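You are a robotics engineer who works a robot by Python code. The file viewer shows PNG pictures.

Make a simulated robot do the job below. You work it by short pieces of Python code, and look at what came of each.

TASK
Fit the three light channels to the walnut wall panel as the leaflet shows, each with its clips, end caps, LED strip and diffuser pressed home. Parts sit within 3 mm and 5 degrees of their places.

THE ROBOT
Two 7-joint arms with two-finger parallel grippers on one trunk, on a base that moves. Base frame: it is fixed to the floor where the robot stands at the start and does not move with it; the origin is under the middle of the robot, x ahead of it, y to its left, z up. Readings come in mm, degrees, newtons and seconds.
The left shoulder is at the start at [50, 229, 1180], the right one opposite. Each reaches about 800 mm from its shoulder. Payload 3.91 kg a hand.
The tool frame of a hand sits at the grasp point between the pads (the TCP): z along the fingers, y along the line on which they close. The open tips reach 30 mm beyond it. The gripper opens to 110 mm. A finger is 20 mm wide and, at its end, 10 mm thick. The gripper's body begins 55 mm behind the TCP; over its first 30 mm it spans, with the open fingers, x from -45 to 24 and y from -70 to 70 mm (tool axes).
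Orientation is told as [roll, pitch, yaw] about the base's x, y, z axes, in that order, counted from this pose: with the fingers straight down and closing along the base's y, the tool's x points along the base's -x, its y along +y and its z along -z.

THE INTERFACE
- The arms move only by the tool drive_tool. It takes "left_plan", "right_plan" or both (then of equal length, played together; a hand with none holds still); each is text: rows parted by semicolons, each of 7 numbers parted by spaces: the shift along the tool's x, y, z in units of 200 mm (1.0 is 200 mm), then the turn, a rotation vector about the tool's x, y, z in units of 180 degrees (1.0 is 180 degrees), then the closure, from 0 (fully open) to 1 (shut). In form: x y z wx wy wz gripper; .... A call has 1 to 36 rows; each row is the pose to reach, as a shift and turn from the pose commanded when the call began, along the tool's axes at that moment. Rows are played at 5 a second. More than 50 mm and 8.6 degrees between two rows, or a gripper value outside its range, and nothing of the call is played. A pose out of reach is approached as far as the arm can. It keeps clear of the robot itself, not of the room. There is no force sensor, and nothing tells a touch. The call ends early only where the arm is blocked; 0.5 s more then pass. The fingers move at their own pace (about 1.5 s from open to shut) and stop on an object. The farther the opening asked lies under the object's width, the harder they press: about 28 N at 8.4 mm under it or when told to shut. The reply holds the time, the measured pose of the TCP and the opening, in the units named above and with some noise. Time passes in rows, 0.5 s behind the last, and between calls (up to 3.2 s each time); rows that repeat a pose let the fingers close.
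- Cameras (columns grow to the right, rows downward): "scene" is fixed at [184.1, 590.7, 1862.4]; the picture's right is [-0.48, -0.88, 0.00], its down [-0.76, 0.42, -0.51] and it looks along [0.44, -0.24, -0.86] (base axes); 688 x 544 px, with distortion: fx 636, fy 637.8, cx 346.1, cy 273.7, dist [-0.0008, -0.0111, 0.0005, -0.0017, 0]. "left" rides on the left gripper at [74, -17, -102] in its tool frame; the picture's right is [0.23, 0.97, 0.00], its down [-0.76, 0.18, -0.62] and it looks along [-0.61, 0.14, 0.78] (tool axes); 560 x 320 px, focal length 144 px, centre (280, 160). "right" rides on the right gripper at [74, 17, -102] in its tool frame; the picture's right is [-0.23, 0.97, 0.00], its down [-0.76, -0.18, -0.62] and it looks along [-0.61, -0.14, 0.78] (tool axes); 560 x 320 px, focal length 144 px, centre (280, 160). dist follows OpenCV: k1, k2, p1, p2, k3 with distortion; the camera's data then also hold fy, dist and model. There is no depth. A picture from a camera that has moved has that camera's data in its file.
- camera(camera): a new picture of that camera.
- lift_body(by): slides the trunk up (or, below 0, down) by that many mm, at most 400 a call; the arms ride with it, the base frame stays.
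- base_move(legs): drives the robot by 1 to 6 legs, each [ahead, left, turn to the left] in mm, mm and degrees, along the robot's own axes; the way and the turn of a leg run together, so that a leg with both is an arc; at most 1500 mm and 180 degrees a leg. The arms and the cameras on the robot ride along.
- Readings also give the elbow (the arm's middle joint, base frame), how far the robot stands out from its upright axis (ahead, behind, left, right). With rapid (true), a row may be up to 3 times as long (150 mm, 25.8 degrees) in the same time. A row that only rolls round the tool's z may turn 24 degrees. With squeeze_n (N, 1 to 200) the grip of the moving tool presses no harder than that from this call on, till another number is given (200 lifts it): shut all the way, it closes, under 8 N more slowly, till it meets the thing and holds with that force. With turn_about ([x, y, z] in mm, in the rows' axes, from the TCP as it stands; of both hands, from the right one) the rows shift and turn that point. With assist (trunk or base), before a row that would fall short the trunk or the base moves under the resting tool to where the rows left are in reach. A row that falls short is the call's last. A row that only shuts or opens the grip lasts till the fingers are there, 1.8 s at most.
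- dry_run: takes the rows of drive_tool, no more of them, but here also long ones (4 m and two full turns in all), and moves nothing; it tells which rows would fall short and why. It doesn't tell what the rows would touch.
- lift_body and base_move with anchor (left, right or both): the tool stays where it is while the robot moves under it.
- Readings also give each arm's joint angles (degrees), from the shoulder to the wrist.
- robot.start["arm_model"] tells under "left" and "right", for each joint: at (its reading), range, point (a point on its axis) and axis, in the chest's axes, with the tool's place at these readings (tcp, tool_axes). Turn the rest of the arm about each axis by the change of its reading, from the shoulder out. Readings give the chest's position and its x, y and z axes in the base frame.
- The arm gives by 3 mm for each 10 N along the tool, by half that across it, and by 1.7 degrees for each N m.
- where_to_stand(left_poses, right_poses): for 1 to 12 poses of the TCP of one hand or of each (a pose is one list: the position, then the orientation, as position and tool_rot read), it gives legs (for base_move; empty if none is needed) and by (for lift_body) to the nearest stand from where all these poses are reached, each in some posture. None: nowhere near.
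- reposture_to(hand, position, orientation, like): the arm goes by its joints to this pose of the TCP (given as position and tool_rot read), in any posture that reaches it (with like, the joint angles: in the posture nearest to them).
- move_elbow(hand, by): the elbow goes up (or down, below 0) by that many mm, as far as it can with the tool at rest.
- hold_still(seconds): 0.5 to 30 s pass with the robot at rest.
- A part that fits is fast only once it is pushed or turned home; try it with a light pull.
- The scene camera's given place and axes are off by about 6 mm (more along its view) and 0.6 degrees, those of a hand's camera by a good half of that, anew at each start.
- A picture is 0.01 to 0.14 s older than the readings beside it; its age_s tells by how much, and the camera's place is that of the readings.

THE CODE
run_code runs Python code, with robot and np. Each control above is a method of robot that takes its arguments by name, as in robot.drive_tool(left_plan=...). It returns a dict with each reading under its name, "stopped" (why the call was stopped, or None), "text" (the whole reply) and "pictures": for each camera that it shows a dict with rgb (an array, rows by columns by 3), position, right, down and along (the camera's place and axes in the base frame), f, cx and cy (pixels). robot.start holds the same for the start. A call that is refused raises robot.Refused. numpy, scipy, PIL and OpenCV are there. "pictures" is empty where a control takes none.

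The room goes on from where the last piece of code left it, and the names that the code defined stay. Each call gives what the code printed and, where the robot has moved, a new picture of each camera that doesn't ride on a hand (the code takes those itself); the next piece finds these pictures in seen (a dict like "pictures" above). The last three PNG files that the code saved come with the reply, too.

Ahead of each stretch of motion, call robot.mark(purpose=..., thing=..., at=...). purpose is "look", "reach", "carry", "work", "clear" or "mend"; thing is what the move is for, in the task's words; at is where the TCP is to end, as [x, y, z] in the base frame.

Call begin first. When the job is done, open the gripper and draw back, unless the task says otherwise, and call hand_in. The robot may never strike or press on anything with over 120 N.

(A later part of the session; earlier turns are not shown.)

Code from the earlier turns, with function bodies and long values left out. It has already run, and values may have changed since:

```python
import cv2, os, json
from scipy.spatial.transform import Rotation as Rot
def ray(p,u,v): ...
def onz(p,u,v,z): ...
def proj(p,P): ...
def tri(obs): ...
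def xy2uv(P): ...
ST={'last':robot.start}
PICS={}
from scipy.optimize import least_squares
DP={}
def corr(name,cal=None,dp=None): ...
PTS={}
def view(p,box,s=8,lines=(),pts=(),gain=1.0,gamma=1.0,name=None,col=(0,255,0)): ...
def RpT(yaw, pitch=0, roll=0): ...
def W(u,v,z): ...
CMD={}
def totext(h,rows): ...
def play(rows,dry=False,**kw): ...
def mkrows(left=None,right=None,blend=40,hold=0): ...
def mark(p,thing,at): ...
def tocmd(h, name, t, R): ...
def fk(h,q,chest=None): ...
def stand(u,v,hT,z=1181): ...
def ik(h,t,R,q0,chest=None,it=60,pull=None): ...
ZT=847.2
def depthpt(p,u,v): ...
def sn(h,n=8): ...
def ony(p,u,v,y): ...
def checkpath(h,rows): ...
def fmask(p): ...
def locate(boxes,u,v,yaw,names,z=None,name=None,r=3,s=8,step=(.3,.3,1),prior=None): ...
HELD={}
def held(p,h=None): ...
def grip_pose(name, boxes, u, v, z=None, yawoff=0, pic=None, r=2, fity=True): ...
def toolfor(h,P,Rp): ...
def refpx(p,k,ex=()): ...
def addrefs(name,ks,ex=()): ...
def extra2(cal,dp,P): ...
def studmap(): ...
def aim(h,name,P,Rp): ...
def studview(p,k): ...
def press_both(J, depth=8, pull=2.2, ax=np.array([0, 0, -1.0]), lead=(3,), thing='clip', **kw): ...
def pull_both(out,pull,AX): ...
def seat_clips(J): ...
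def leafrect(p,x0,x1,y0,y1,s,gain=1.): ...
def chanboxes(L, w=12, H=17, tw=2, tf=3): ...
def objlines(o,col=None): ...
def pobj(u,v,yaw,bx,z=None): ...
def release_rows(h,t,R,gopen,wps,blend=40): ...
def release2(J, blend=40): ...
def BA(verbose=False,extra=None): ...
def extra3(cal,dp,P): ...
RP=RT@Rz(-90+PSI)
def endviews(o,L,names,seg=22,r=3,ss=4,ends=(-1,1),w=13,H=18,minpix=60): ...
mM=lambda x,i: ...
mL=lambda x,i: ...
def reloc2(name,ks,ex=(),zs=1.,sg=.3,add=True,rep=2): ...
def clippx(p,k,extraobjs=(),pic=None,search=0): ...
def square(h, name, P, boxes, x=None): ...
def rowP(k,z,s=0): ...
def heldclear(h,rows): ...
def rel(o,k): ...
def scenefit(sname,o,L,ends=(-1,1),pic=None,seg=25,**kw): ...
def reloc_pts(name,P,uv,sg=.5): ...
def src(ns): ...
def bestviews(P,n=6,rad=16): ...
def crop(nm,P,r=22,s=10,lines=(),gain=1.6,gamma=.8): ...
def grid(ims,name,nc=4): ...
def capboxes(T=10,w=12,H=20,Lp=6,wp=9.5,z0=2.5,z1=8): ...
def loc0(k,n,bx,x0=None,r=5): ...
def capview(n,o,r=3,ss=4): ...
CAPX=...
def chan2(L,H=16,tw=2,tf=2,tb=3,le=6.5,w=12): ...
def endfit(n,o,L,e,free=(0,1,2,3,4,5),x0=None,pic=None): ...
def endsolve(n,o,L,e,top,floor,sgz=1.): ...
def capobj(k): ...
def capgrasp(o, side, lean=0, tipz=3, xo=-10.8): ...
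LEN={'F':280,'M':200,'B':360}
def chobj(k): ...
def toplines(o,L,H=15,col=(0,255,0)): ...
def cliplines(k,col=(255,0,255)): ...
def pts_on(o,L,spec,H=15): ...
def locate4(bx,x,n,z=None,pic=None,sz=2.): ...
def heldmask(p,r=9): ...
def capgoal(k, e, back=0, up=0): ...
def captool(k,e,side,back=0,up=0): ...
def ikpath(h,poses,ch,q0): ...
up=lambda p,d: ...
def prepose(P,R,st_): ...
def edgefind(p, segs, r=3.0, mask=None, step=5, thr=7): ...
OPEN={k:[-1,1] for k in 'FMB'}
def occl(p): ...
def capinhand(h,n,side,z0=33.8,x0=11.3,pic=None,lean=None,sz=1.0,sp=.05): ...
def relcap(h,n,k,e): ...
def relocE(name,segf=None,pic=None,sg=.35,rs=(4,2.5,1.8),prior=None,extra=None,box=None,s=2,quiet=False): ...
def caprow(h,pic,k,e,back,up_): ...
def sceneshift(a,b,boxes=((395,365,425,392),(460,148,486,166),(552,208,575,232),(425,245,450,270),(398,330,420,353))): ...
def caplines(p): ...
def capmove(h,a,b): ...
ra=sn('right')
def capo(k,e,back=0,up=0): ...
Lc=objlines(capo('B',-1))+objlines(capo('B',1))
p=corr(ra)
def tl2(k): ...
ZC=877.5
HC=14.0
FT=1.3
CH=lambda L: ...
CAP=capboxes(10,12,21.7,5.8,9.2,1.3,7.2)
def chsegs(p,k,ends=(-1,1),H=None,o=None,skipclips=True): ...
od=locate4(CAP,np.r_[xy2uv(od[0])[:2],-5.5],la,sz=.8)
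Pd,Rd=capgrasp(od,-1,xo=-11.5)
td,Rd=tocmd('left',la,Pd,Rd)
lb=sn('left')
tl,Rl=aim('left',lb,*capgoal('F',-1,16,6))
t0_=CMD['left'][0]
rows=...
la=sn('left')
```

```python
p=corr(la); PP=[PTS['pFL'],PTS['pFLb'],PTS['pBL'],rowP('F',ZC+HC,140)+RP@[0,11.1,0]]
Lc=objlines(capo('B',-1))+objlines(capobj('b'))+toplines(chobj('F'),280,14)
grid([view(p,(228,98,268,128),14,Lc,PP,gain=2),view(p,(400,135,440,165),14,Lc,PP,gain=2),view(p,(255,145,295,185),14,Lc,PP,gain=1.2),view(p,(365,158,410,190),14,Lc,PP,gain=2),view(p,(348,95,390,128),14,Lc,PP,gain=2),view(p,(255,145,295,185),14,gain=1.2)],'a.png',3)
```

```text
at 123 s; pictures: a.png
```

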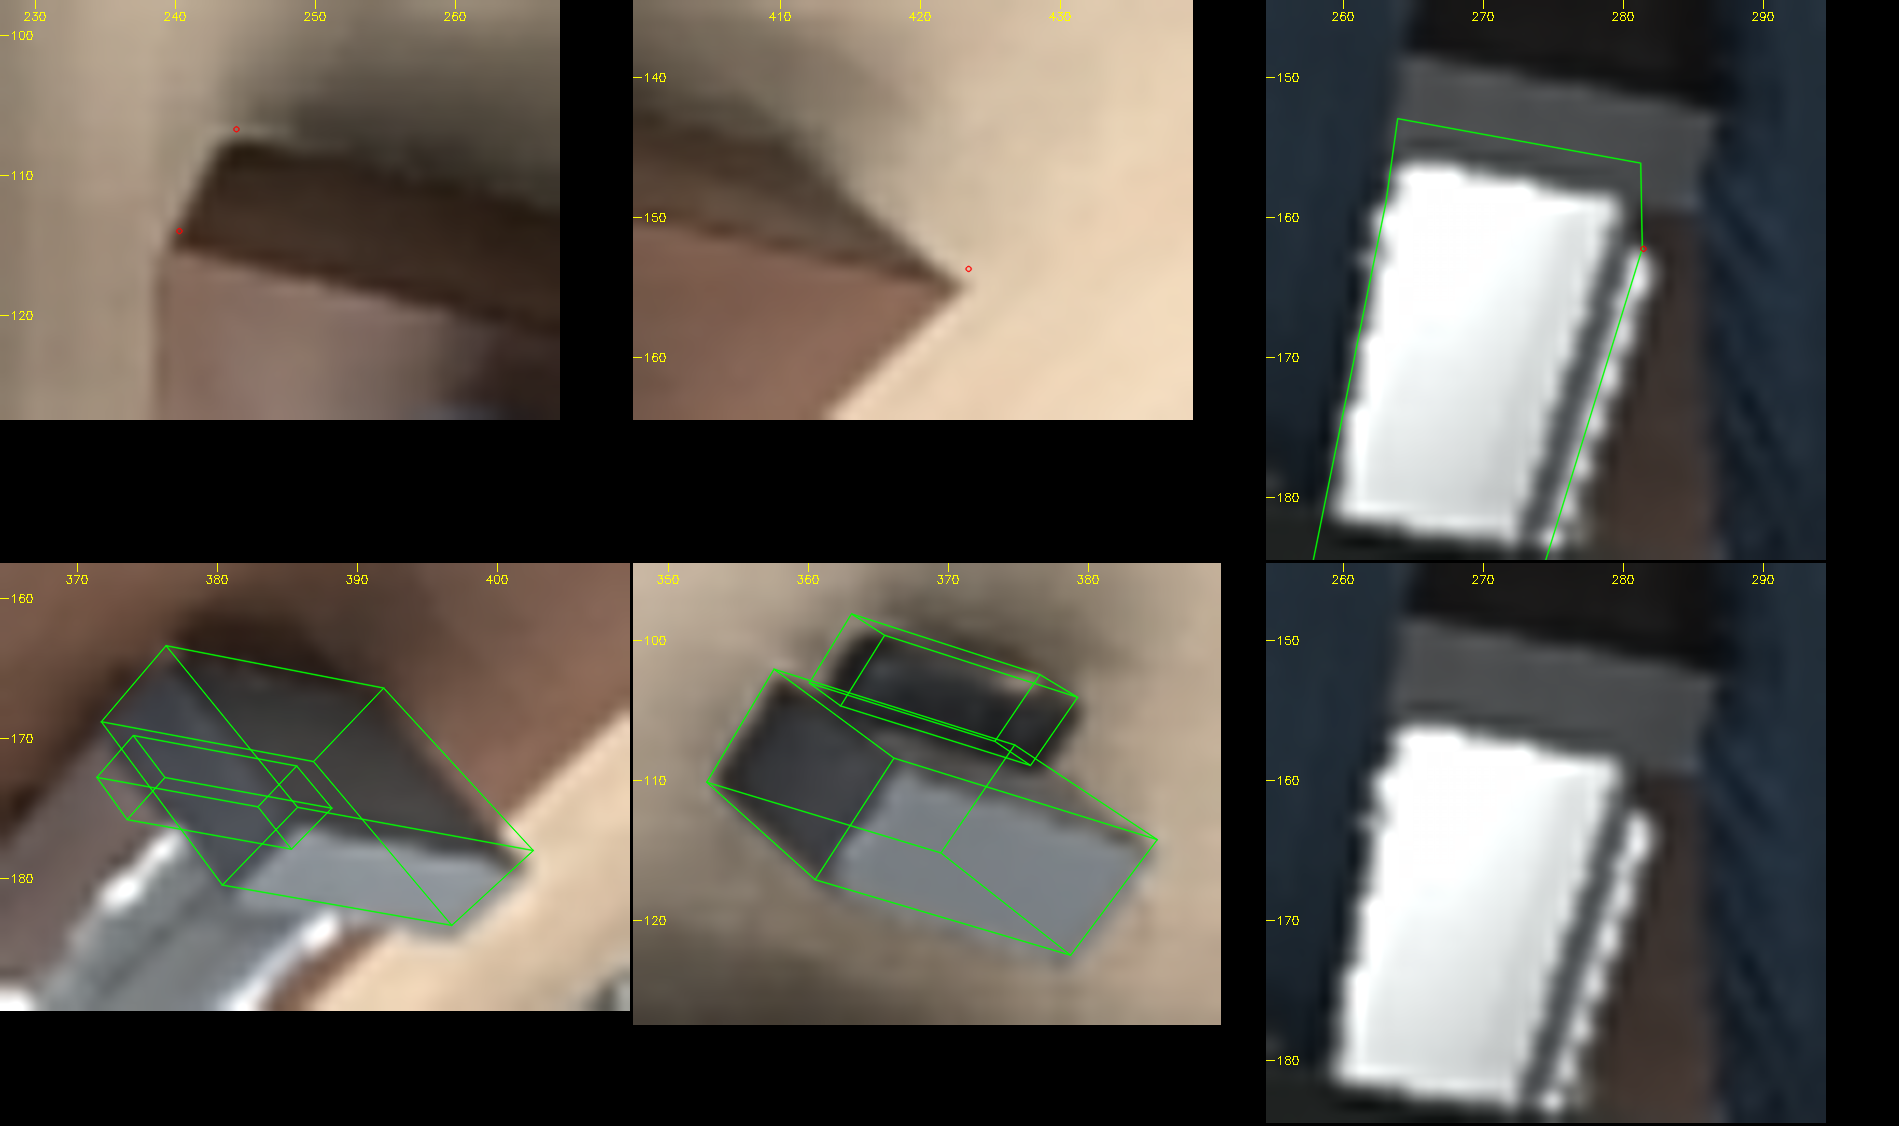

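```python
Ps=[robot.camera(camera='left')['pictures']['left']['position'] for i in range(6)]; print(np.std(Ps,0))
PANEL=(W(661.3,-58.5,ZT),RP,[((-229,-119.5,0),(229,119.5,24.3),1)])
STATIC=[]
def sceneobjs(): return [PANEL]+[chobj(k) for k in 'FMB']+[capo(k,e) for k in 'FMB' for e in(-1,1) if e not in OPEN[k]]+STATIC
def depths(p,uv):
    o=np.array(p['position'],float); D=np.array([ray(p,*x)[1] for x in uv]); best=np.full(len(D),np.inf)
    for t,R,bs in sceneobjs():
        oo=R.T@(o-t); d=D@R; d[np.abs(d)<1e-9]=1e-9
        for lo,hi,_ in bs:
            a=(np.array(lo)-.7-oo)/d; b=(np.array(hi)+.7-oo)/d; tn=np.minimum(a,b).max(1); tf=np.maximum(a,b).min(1); best=np.where((tn<tf)&(tn>0),np.minimum(best,tn),best)
    out=[]
    for x,d,b in zip(uv,D,best):
        if np.isfinite(b): out.append(o+d*b); continue
        P=depthpt(p,*x); out.append(P)
    return out
def track2(a,b,init=None,verbose=True,setdp=True,sgp=(3,3,3,.3,.3,.3)):
    A=corr(a); g=lambda p:np.clip(255*(p['rgb'].mean(2)/255)**.6,0,255).astype(np.float32)
    hp=lambda x:np.clip(128+2.5*(x-cv2.GaussianBlur(x,(0,0),4)),0,255).astype(np.uint8)
    ia=hp(g(A)); ib=hp(g(corr(b))); d0=DP.get(a,np.zeros(6)).copy() if init is None else init; d=d0.copy()
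    m=1-cv2.dilate(np.maximum(occl(A),occl(corr(b))),np.ones((11,11),np.uint8)); m[:8]=0;m[:,:8]=0;m[:,-8:]=0
    c=cv2.goodFeaturesToTrack(ia,300,.02,6,mask=m.astype(np.uint8))[:,0]; P=depths(A,c); k=[i for i,x in enumerate(P) if x is not None]; c=c[k]; P=np.array([P[i] for i in k])
    gx=cv2.Sobel(ia,cv2.CV_32F,1,0); gy=cv2.Sobel(ia,cv2.CV_32F,0,1); T=[cv2.boxFilter(q,-1,(11,11)) for q in(gx*gx,gx*gy,gy*gy)]
    Wt=[]
    for x,y in c.astype(int):
        w,V=np.linalg.eigh([[T[0][y,x],T[1][y,x]],[T[1][y,x],T[2][y,x]]]); Wt.append((V*np.sqrt(w/(w+3000))).T)
    Wt=np.array(Wt)
    for it in range(2):
        q0=proj(corr(b,None,d),P).astype(np.float32)
        n,st,e=cv2.calcOpticalFlowPyrLK(ia,ib,c,q0.copy(),winSize=(11,11),maxLevel=1-it,flags=cv2.OPTFLOW_USE_INITIAL_FLOW,criteria=(3,50,.003))
        ok=(st[:,0]>0)&(e[:,0]<np.percentile(e[st[:,0]>0],75))&(m[np.clip(n[:,1],0,319).astype(int),np.clip(n[:,0],0,559).astype(int)]>0)
        f=lambda d:np.r_[np.einsum('nij,nj->ni',Wt[ok],proj(corr(b,None,d),P[ok])-n[ok]).ravel()/.12,(d-d0)/sgp]
        s=least_squares(f,d,loss='soft_l1'); s=least_squares(f,s.x,loss='cauchy'); d=s.x
    if setdp: DP[b]=d
    ta,Ra=A['tool'];tb,Rb=corr(b,None,d)['tool']; mv=xy2uv(tb-ta)
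    if verbose: print(' track',a,'->',b,'n',ok.sum(),'med',round(float(np.median(np.abs(s.fun[:-6])))*.12,2),'moved',np.round(mv,2),'cmd',np.round(xy2uv(PICS[b]['cmd'][0]-PICS[a]['cmd'][0]),2),'rot',np.round(xy2uv(np.degrees(Rot.from_matrix(Rb@Ra.T).as_rotvec())),2))
    return mv
for a_,b_ in[('L149','L152'),('L152','L155'),('R151','R153'),('R153','R156'),('R156','R159'),('L158','L161'),('R159','R162')]:
    HELD['right']=(np.array([10.45,-.46,35.1]),np.diag([1.,-1,-1]),CAP); hl=HELD['left']; HELD['left']=(np.array([11.5,.4,33.6]),np.diag([1.,-1,-1]),CAP)
    track2(a_,b_,setdp=False); HELD['left']=hl; HELD['right']=None
```

```text
[0. 0. 0.]
 track L149 -> L152 n 119 med 0.18 moved [ 2.16 -7.96 -2.99] cmd [ 2.1  -8.78 -2.99] rot [-0.32  0.46  0.41]
 track L152 -> L155 n 122 med 0.1 moved [-0.16 -2.51 -1.09] cmd [ 0.13 -7.04 -1.26] rot [ 0.65 -0.25 -0.36]
 track R151 -> R153 n 74 med 0.17 moved [-1.85  8.9  -3.42] cmd [-1.28 10.07 -3.53] rot [ 0.45 -0.42 -0.39]
 track R153 -> R156 n 75 med 0.08 moved [ 0.1   0.2  -0.04] cmd [0. 0. 0.] rot [-0.03 -0.01  0.06]
 track R156 -> R159 n 71 med 0.09 moved [-0.1   2.02 -1.25] cmd [ 0.43  7.05 -1.22] rot [-0.44  0.03  0.08]
 track L158 -> L161 n 129 med 0.07 moved [-0.08  0.34 -0.14] cmd [-0.07  6.9   0.1 ] rot [-0.63 -0.05 -0.09]
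 track R159 -> R162 n 69 med 0.06 moved [ 0.18 -0.26 -0.08] cmd [ 0.07 -6.8   0.  ] rot [0.44 0.18 0.11]
at 123 s; pictures: none, as the robot has not moved
```

```python
def capfit(h,pic,k,e,seat_in=0.,over=5.,pull=1.3,dz=-.5):
    mark('work','end cap',aim(h,pic,*capgoal(k,e))[0]); s=-seat_in
    play({h:[caprow(h,pic,k,e,s+b_,u_) for b_,u_ in[(10,3.0),(6,2.0),(2.8,.8),(.3,dz),(-over/2,dz),(-over,dz)]]})
    a=sn(h); DP[a]=DP[pic].copy(); d0=DP[pic].copy()
    # start the tracker from the expected seat
    t_exp=toolfor(h,*capgoal(k,e,s,0))[0]; track2(pic,a,init=d0); print(relcap(h,a,k,e))
    P,Rp=capgoal(k,e); r=Rp.T@(held(corr(a),h)[0]-P); print('overdrive %.1f mm'%(seat_in+over-r[0]))
    return a,r
def cappull(h,pic,a,r,k,e,pull=1.3):
    play({h:[caprow(h,pic,k,e,-r[0]+b_,r[2]-.2) for b_ in(-1,pull)]})
    b=sn(h); track2(a,b); d=held(corr(a),h)[1].T@(held(corr(b),h)[0]-held(corr(a),h)[0]); print('PULL: cap moved in/lat/up',d.round(2)); return b,d
lb,r=capfit('left',la,'F',-1,seat_in=1.2)
if abs(r[0]-1.2)<2 and abs(r[1])<1.2: lc,d=cappull('left',la,lb,r,'F',-1)
grid([view(corr(n),(245,125,305,190),10,gain=1.6,gamma=.85) for n in(la,lb,lc)],'a.png',3)
```

```text
left at [584.4 139.2 909.3] [  0.1   0.5 -89.2] meas-cmd [-0.7  4.7  1.2] [ 0.3 -0.   0.2] gap 23.0 q [79.7, 28.5, -94.0, 116.9, 77.9, -86.9, 4.1] t 124.8
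{"left joints allow a turn about the tool's z of": [170.0, -180.0]}
bias left [-0.39  4.64  1.85] [ 0.29 -0.03  0.16]
 track L167 -> L168 n 81 med 0.22 moved [  1.52 -17.43  -6.94] cmd [  1.36 -22.74  -8.11] rot [ 0.59 -0.02 -0.02]
left cap: in 0.59 lat 0.25 up 0.57 rot [0.03 0.52 0.05]
overdrive 5.6 mm
left at [584.3 139.3 909.3] [  0.1   0.  -89.3] meas-cmd [-0.7 -2.2  0.3] [-0.2 -0.   0.1] gap 23.0 q [79.5, 29.2, -93.9, 117.5, 77.6, -86.3, 3.9] t 125.4
{"left joints allow a turn about the tool's z of": [170.0, -180.0]}
bias left [-0.72 -1.98  0.48] [-0.24 -0.05  0.06]
 track L168 -> L169 n 86 med 0.05 moved [-0.11  0.14 -0.08] cmd [-0.07  6.91  0.87] rot [-0.54 -0.09 -0.08]
PULL: cap moved in/lat/up [ 0.17 -0.07  0.02]
at 125 s; pictures: scene, a.png
```

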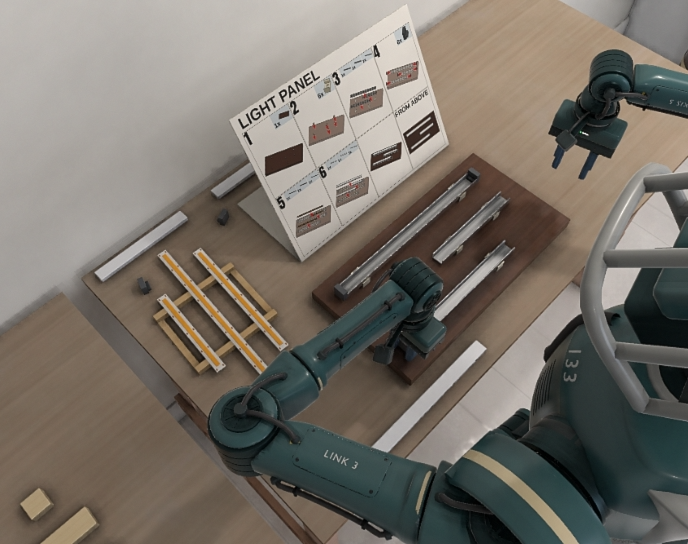

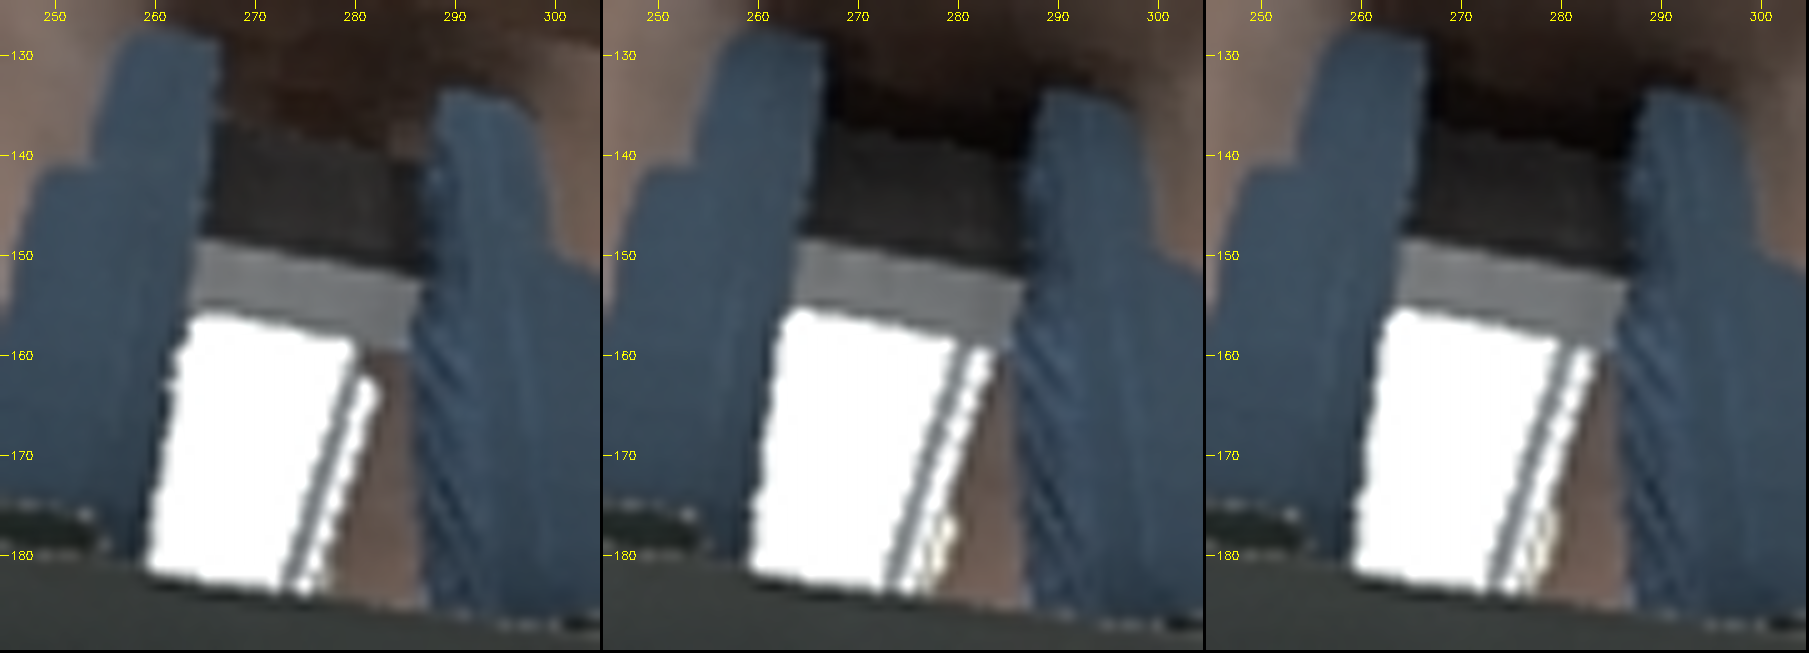

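```python
tl,Rl,_=caprow('left',la,'F',-1,-r[0]-.3,r[2]-.2)
Pb,Rb=capgrasp(capobj('b'),1,xo=-11.5); tb,Rb=tocmd('left',lc,Pb,Rb)
wl=[(tl+[0,0,34],Rl,40,20),(tb+W(-12,-6,62),Rb,36),(tb+[0,0,32],Rb,36,25)]
rows=release2({'left':(tl,Rl,40,wl)},blend=18); print([np.round(xy2uv(r_[0])).tolist() for r_ in rows['left']])
mark('reach','end cap',Pb+[0,0,32]); play(rows); HELD['left']=None; OPEN['F']=[1]
la=sn('left'); relocE(la); ob_=locate4(CAP,CAPX['b'],la,pic='c.png',sz=.8)
view(corr(la),(100,40,460,220),4,objlines(capo('F',-1))+objlines(capo('B',-1)),name='a.png',gain=1.4);
```

```text
[[585.0, 140.0, 909.0], [585.0, 140.0, 909.0], [585.0, 140.0, 920.0], [588.0, 142.0, 939.0], [625.0, 163.0, 942.0], [663.0, 185.0, 940.0], [679.0, 193.0, 920.0], [683.0, 195.0, 910.0]]
left at [681.  196.1 911. ] [  0.    0.3 -91.7] meas-cmd [-1.6  0.8  0.9] [ 0.1 -0.1  0. ] gap 36.2 q [80.7, 35.6, -92.2, 102.2, 80.9, -84.4, -20.3] t 127.7
{"left joints allow a turn about the tool's z of": [150.0, -190.0]}
bias left [-0.77  0.14  0.11] [-0.01 -0.05  0.03]
Traceback (most recent call last):
  File "code136", line 6, in <module>
    la=sn('left'); relocE(la); ob_=locate4(CAP,CAPX['b'],la,pic='c.png',sz=.8)
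                   ~~~~~~^^^^
  File "code125", line 8, in relocE
    S_=least_squares(f,np.r_[DP.get(name,np.zeros(6)),b],loss='soft_l1',f_scale=1.5); DP[name]=S_.x[:6]; b=S_.x[6]
  File "code125", line 7, in <lambda>
    f=lambda d:np.r_[(((proj(corr(name,None,d[:6]),P)-Q)*N).sum(1)-d[6])/sg*w,d[:6]/prior,(d[6]-.3)/.15]
                        ~~~~^^^^^^^^^^^^^^^^^^^^^^^^^
  File "code2", line 20, in proj
    P=np.asarray(P,float); q=P-np.array(p['position'])
                             ~^~~~~~~~~~~~~~~~~~~~~~~~
ValueError: operands could not be broadcast together with shapes (0,) (3,)
at 128 s; pictures: scene
```

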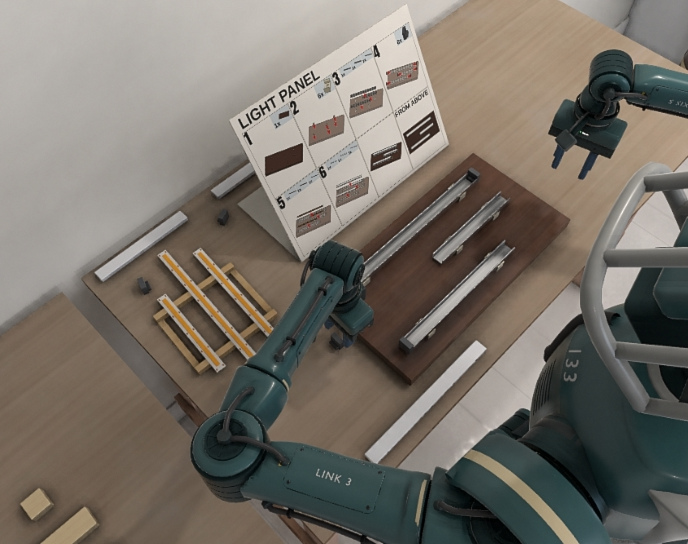

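```python
ob_=locate4(CAP,CAPX['b'],la,pic='c.png',sz=.8)
view(corr(la),(100,40,460,220),4,objlines(capo('F',-1))+objlines(capo('B',-1)),name='a.png',gain=1.4);
```

```text
fit [682.15 205.27  87.9   -0.42] rms 4.92 it 3
at 128 s; pictures: c.png, a.png
```

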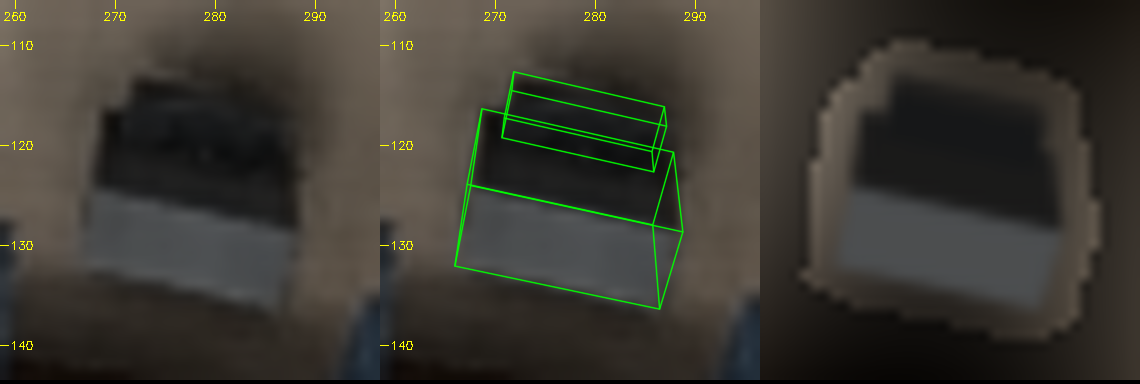

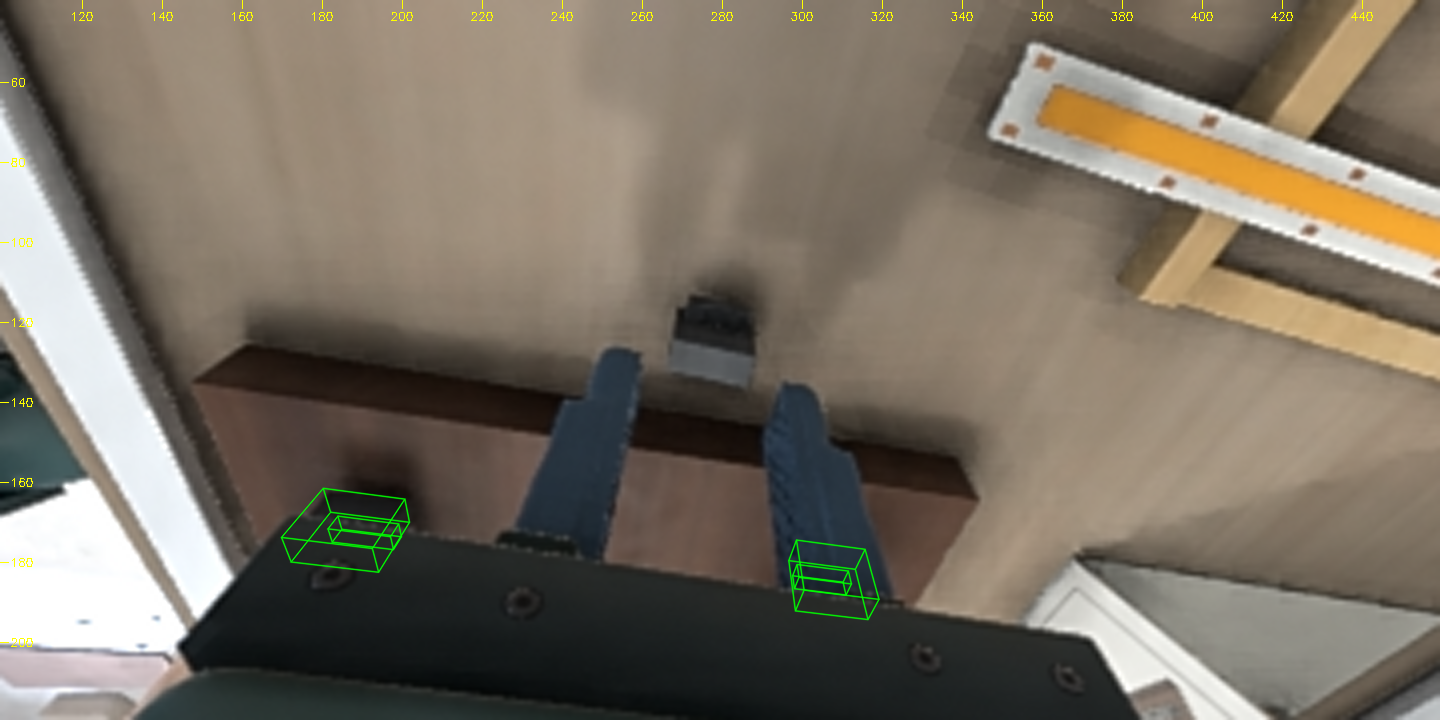

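```python
Pb,Rb=capgrasp(ob_,1,xo=-11.3); tb,Rb=tocmd('left',la,Pb+[0,0,.3],Rb)
mark('reach','end cap',Pb)
rows=mkrows(left=[(tb+[0,0,20],Rb,36,20),(tb,Rb,36,12)],blend=8); rows['left']+=[(tb,Rb,12)]; play(rows)
lb=sn('left'); capinhand('left',lb,1,z0=33.2,pic='c.png',sz=.6)
tl,Rl=aim('left',lb,*capgoal('F',1,13,6)); t0_=CMD['left'][0]
rows=mkrows(left=[(t0_+[0,0,35],None,None,18),(t0_+W(-8,-20,68),Rl,None,35),(tl+W(14,-4,32),Rl,None,45),(tl,Rl,None,16)],right=[(W(480,-400,1000),RpT(-60),None)],blend=22)
checkpath('left',rows['left']); checkpath('right',rows['right']); print([np.round(xy2uv(r_[0])).tolist() for r_ in rows['left']]); print([round(np.linalg.norm(a[0]-b[0])) for a,b in zip(rows['left'],rows['right'])])
r_=robot.dry_run(left_plan=totext('left',rows['left']),right_plan=totext('right',rows['right'])); print(r_['text'])
```

```text
left at [681.5 194.4 880.5] [ -0.    0.2 -92.3] meas-cmd [-1.   0.6  0.5] [ 0.2 -0.1 -0.2] gap 22.6 q [77.7, 34.8, -93.7, 100.6, 77.8, -81.6, -20.8] t 129.6
{"left joints allow a turn about the tool's z of": [150.0, -210.0]}
bias left [-1.34  0.03  0.56] [ 0.2  -0.13 -0.08]
fit [11.83 -0.33 32.51 -0.22] rms 3.96 it 1
left path clearance {'leaf': 144, 'wall': 384, 'low': 13} ik err 142.0 q end [ 78. -23. -90.  46.  78. -87.  -7.]
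right path clearance {'leaf': 257, 'wall': 472, 'low': 123} ik err 0.0 q end [  85.  105.  -83.  118.  -88.   91. -111.]
[[683.0, 194.0, 890.0], [682.0, 193.0, 908.0], [678.0, 183.0, 933.0], [669.0, 149.0, 948.0], [661.0, 105.0, 948.0], [652.0, 62.0, 948.0], [643.0, 18.0, 948.0], [634.0, -26.0, 948.0], [625.0, -69.0, 948.0], [616.0, -113.0, 948.0], [607.0, -157.0, 947.0], [598.0, -177.0, 936.0], [592.0, -175.0, 922.0], [589.0, -175.0, 915.0]]
[519, 524, 519, 492, 457, 422, 387, 353, 319, 286, 254, 245, 258, 264]
left hand would fall short: row 11, 12, 13, 14 (row 11: joint 2 at its end (1 is at the shoulder); short by 25.0 mm and 0.0 degrees; no clear posture reaches the last pose from here; it does with the base 0.0 mm ahead and -100.0 to the left; it does with the tool turned by [-14.0, -4.0, 0.0] degrees about the base axes; with assist the robot looks for a place from which the rows are in reach)
at 130 s; pictures: scene, c.png
```

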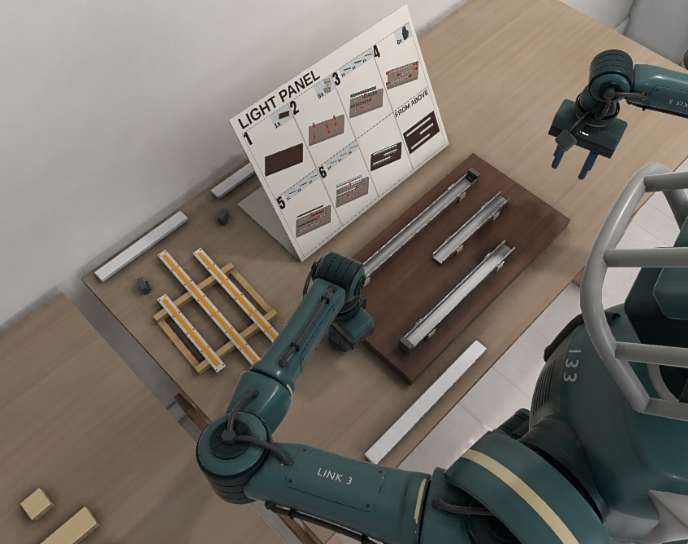

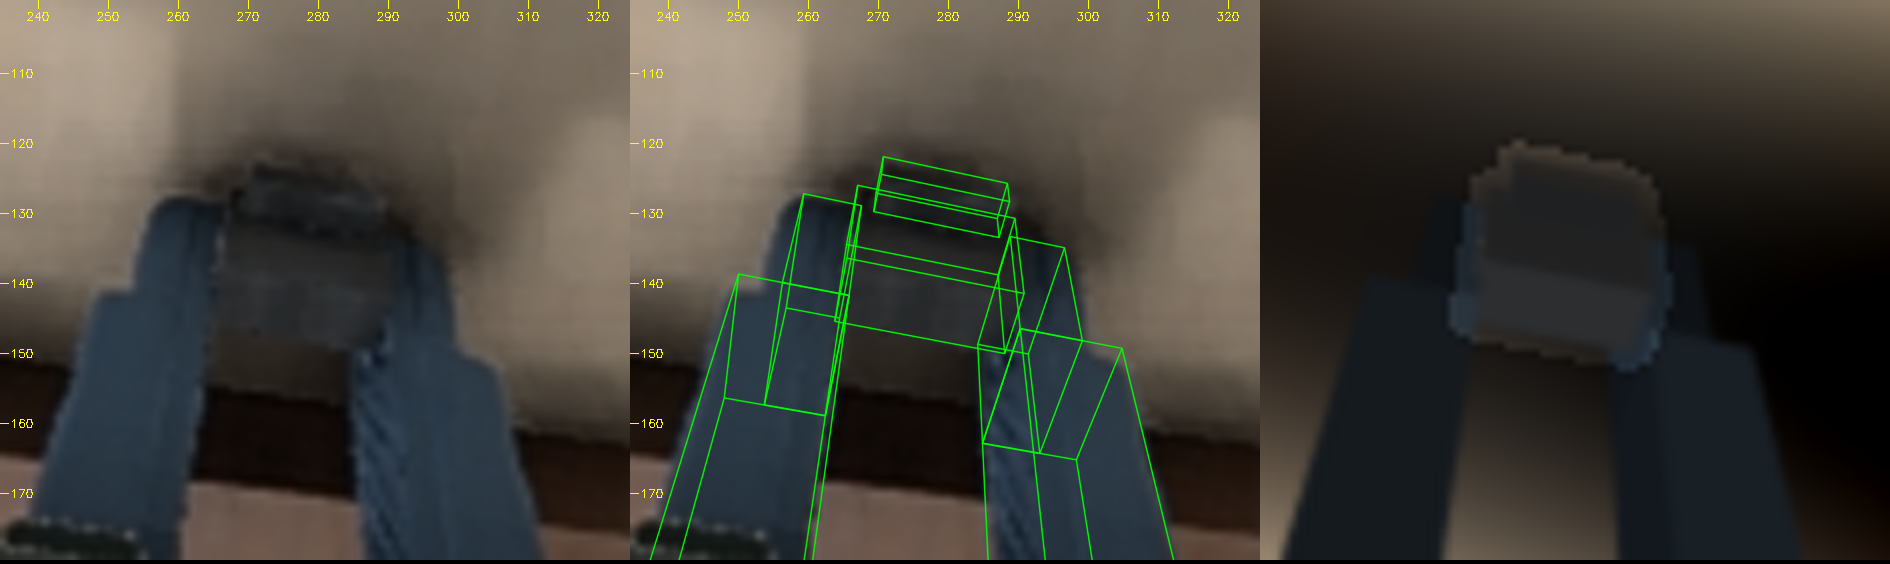

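```python
sc=sn('scene'); s_=corr(sc)
for nm,P in [('long diff left end',W(1082,149,859)),('short diff right end',W(1083,223,859)),('short diff left end',W(1083,421,859)),('med diff right',W(501,29,855)),('med diff left',W(501,307,855))]:
    print(nm,bestviews(P,7))
grid([view(corr('L118'),(230,0,560,230),3),view(corr('L116'),(230,0,560,230),3),view(s_,(70,150,270,300),5),view(corr('L146'),(0,80,200,220),5)],'a.png',2)
```

```text
long diff left end [(129, 'L118', [405, 120], [-61, 113, 119]), (178, 'L116', [387, 120], [-74, 138, 164]), (198, 'L106', [408, 182], [-195, 142, 114]), (200, 'L108', [534, 136], [-367, 44, 169]), (226, 'L171', [524, 208], [-413, 124, 127]), (228, 'L146', [46, 127], [-384, -1, 212]), (237, 'L104', [386, 164], [-191, 156, 159])]
short diff right end [(85, 'L118', [407, 20], [-62, 39, 119]), (132, 'L116', [388, 54], [-75, 64, 164]), (143, 'L106', [469, 142], [-196, 68, 114]), (182, 'L104', [427, 127], [-192, 82, 159]), (273, 'L146', [94, 162], [-385, -75, 212]), (281, 'L7b', [522, 134], [-471, 146, 247]), (282, 'L123', [522, 134], [-471, 146, 247])]
short diff left end [(280, 'L152', [69, 215], [-333, -348, 157]), (282, 'L149', [72, 210], [-337, -340, 159]), (283, 'L161', [72, 215], [-334, -349, 156]), (285, 'L155', [73, 214], [-334, -351, 155]), (285, 'L158', [73, 213], [-334, -351, 155]), (299, 'L13', [432, 239], [-445, 34, 129]), (374, 'L12', [404, 197], [-444, 35, 231])]
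med diff right [(133, 'R3', [316, 132], [-69, -13, 120]), (135, 'L155', [546, 68], [248, 41, 159]), (136, 'L158', [546, 69], [248, 41, 159]), (136, 'L161', [545, 68], [248, 43, 160]), (138, 'L152', [541, 68], [249, 44, 161]), (141, 'R127', [24, 110], [252, -7, 144]), (141, 'R128', [24, 110], [252, -7, 144])]
med diff left [(117, 'L13', [30, 82], [137, 148, 133]), (129, 'L3', [203, 101], [-48, 63, 134]), (153, 'L129', [173, 139], [116, 75, 133]), (153, 'L2', [221, 85], [-47, 52, 170]), (194, 'L5', [287, 59], [-18, -4, 236]), (201, 'L12', [135, 70], [138, 149, 235]), (232, 'L146', [424, 125], [197, -159, 216])]
at 130 s; pictures: none, as the robot has not moved
```

```python
grid([view(corr('L118'),(330,0,560,200),4),view(corr('L116'),(330,0,560,200),4),view(s_,(70,150,270,300),4),view(corr('L106'),(370,100,560,230),5)],'a1.png',2)
grid([crop('L118',W(1082,149,855),30,8,gain=1.1,gamma=1),crop('L118',W(1083,223,855),30,8,gain=1.1,gamma=1),crop('L106',W(1083,223,855),30,8,gain=1.1,gamma=1),crop('R3',W(501,29,855),30,8,gain=.9,gamma=1),crop('L13',W(501,307,855),30,8,gain=1.1,gamma=1),crop('L3',W(501,307,855),30,8,gain=1.1,gamma=1),crop('L129',W(501,307,855),30,8,gain=1.1,gamma=1),crop('R127',W(501,29,855),30,8,gain=1.1,gamma=1)],'a2.png',4)
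```

```text
at 130 s; pictures: a1.png, a2.png
```

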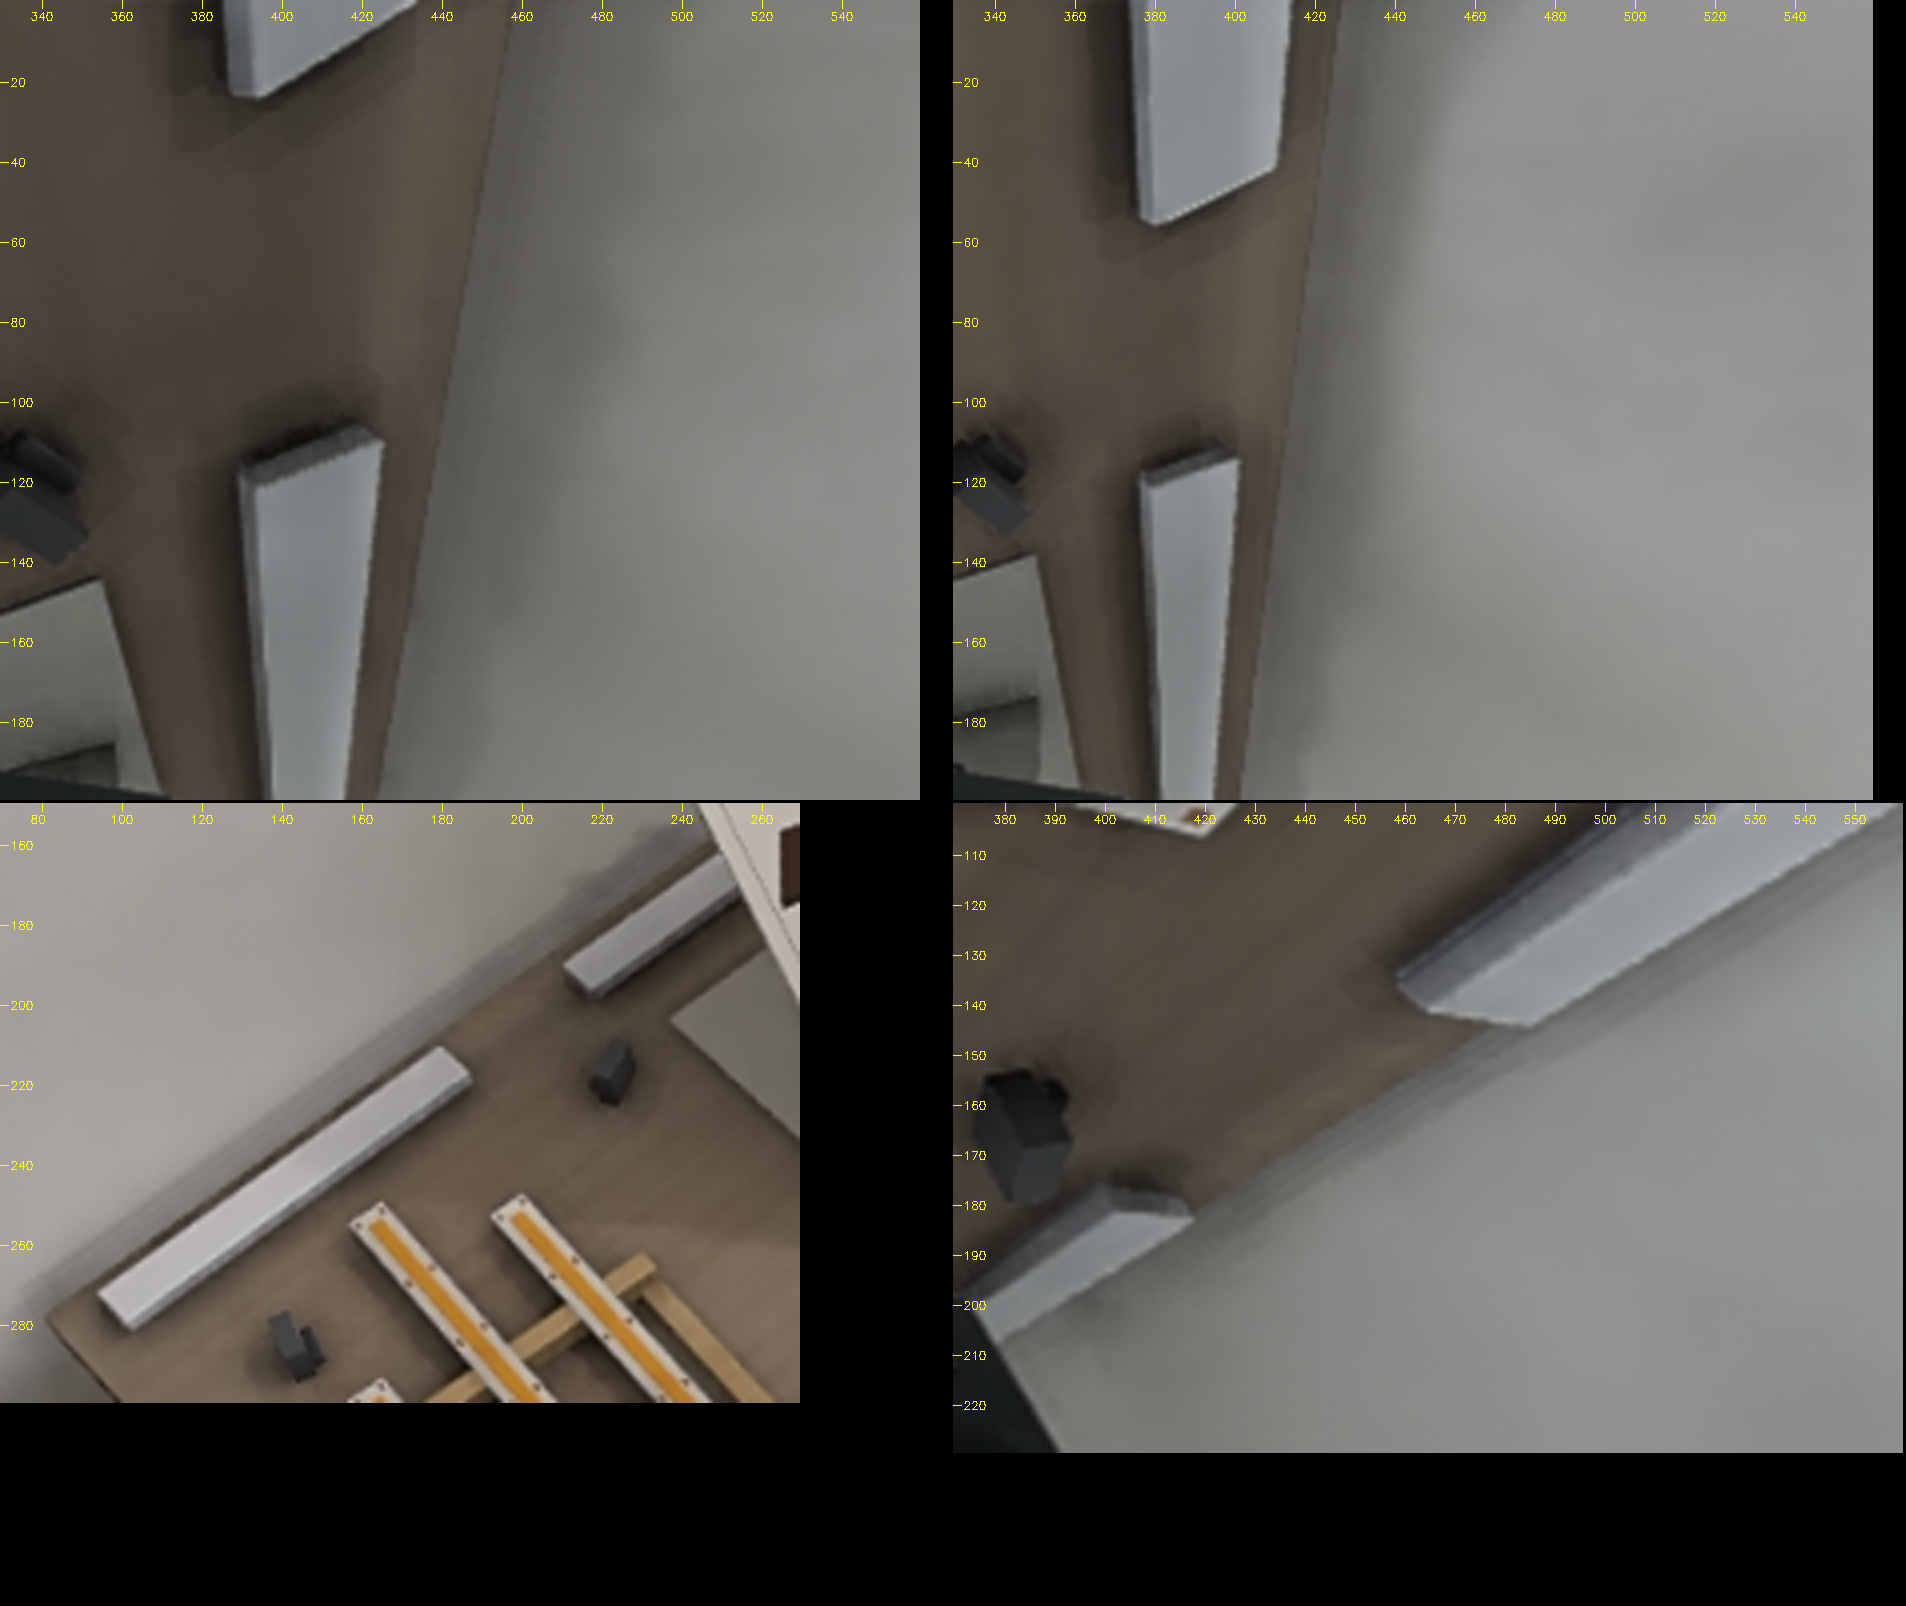

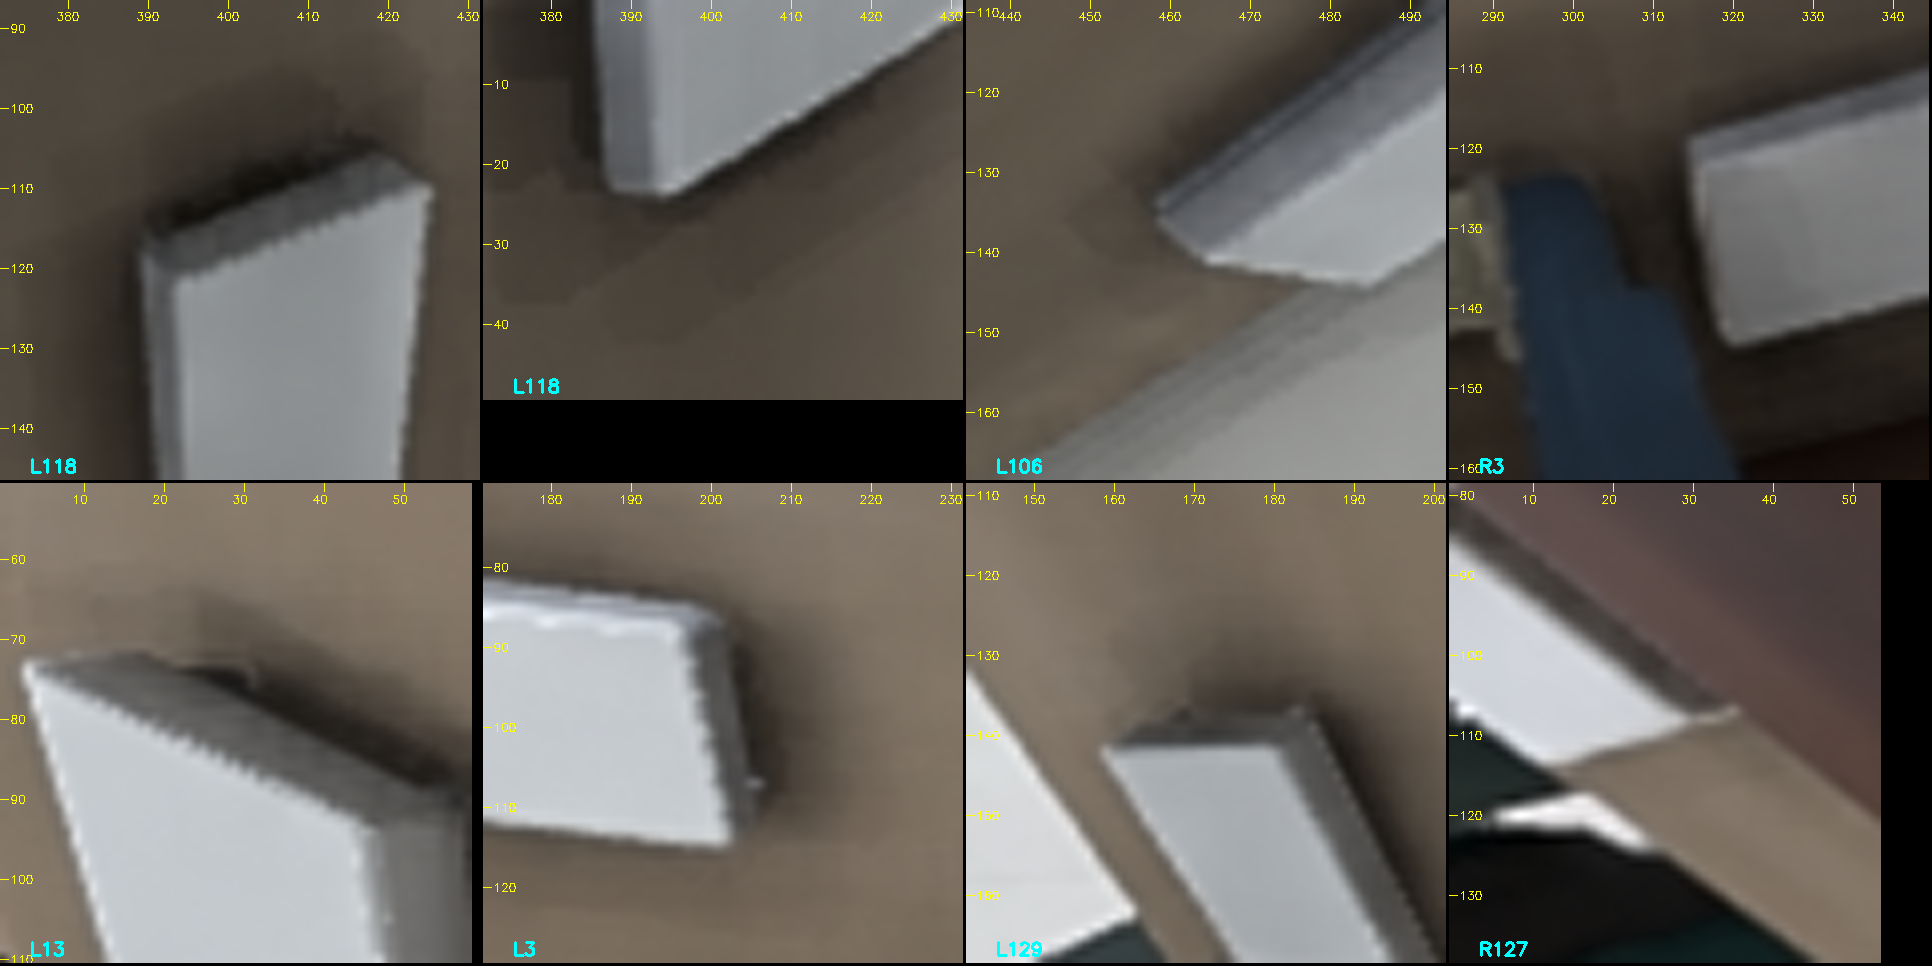

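```python
def tri_uv(obs): X,e=tri([(corr(n),a,b) for n,a,b in obs]); return np.round(xy2uv(X),1),e
print('long left near',tri_uv([('L118',393,121.5),('L116',379,121.7),('L106',403,181),(sc,217.3,197)]))
print('long left far',tri_uv([('L118',425.6,110),('L116',401.3,114),('L106',417.5,183),(sc,210.3,190.2)]))
print('short right near',tri_uv([('L118',394,24),('L116',380,56),('L106',464.3,141.5),(sc,187.3,218)]))
print('short right far',tri_uv([('L116',410.5,41.5),('L106',485,144.5),(sc,179.5,210.2)]))
for a in[(102,279.7),(94,272.3)]: print(np.round(xy2uv(onz(s_,*a,859.2)),1))
for n,a in[('L118',(457.5,0)),('L118',(424,199)),('L116',(425.5,0)),('L106',(420,180))]: print('table back edge',np.round(xy2uv(onz(corr(n),*a,ZT)),1))
qF=np.array([80,40,-90,90,80,-88,0.])
def reachmax(ch,v,z,R):
    for u in np.arange(1100,950,-2.):
        q,e,P=ik('left',W(u,v,z),R,np.array([80,70,-90,20,85,-88,-60.]),ch,it=60)
        if e<1 and q[3]>8: return u,np.round(q).astype(int).tolist()
for st_ in [(245,220,-70),(238,220,-80),(245,200,-60)]:
    for dz in(0,-100):
        ch=stand(*st_,1178+dz); print(st_,dz,'L shoulder',np.round(xy2uv(fk('left',qF,ch)[2][1])),[reachmax(ch,v,880,RpT(-90)) for v in(200,322)])
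print(ST['last']['trunk travel left (down, up)'],ST['last']['stands out'])
```

```text
long left near (array([1072.4,  151.7,  859.5]), [0.8, 0.7, 1.0, 1.2])
long left far (array([1096.2,  150.5,  859.1]), [0.8, 0.7, 1.1, 1.5])
short right near (array([1075. ,  224.9,  859.6]), [1.1, 0.8, 1.5, 2.6])
short right far (array([1098.1,  224.8,  860.5]), [0.8, 0.8, 1.1])
[1071.4  421.6  859.2]
[1095.2  423.2  859.2]
table back edge [1114.7  213.9  847.2]
table back edge [1116.3  -51.3  847.2]
table back edge [1114.3  244.8  847.2]
table back edge [1115.4  142.   847.2]
(245, 220, -70) 0 L shoulder [ 477.  251. 1178.] [(np.float64(1076.0), [65, 70, -83, 13, 104, -78, -79]), (np.float64(1074.0), [54, 80, -95, 13, 129, -76, -91])]
(245, 220, -70) -100 L shoulder [ 477.  251. 1078.] [(np.float64(1086.0), [87, 71, -86, 12, 88, -89, -79]), (np.float64(1084.0), [84, 82, -85, 12, 90, -89, -91])]
(238, 220, -80) 0 L shoulder [ 472.  211. 1178.] [(np.float64(1074.0), [47, 79, -90, 9, 131, -77, -86]), (np.float64(1064.0), [161, 103, -127, 9, 55, -82, -97])]
(238, 220, -80) -100 L shoulder [ 472.  211. 1078.] [(np.float64(1082.0), [82, 86, -84, 15, 92, -89, -81]), (np.float64(1074.0), [79, 94, -102, 8, 112, -88, -97])]
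(245, 200, -60) 0 L shoulder [ 468.  271. 1178.] [(np.float64(1066.0), [73, 56, -84, 9, 97, -79, -79]), (np.float64(1066.0), [65, 71, -83, 16, 104, -78, -87])]
(245, 200, -60) -100 L shoulder [ 468.  271. 1078.] [(np.float64(1076.0), [88, 58, -86, 10, 88, -89, -78]), (np.float64(1076.0), [87, 72, -86, 15, 89, -89, -87])]
[-398.0, 105.0] [500.0, 295.0, 450.0, 592.0]
at 130 s; pictures: none, as the robot has not moved
```

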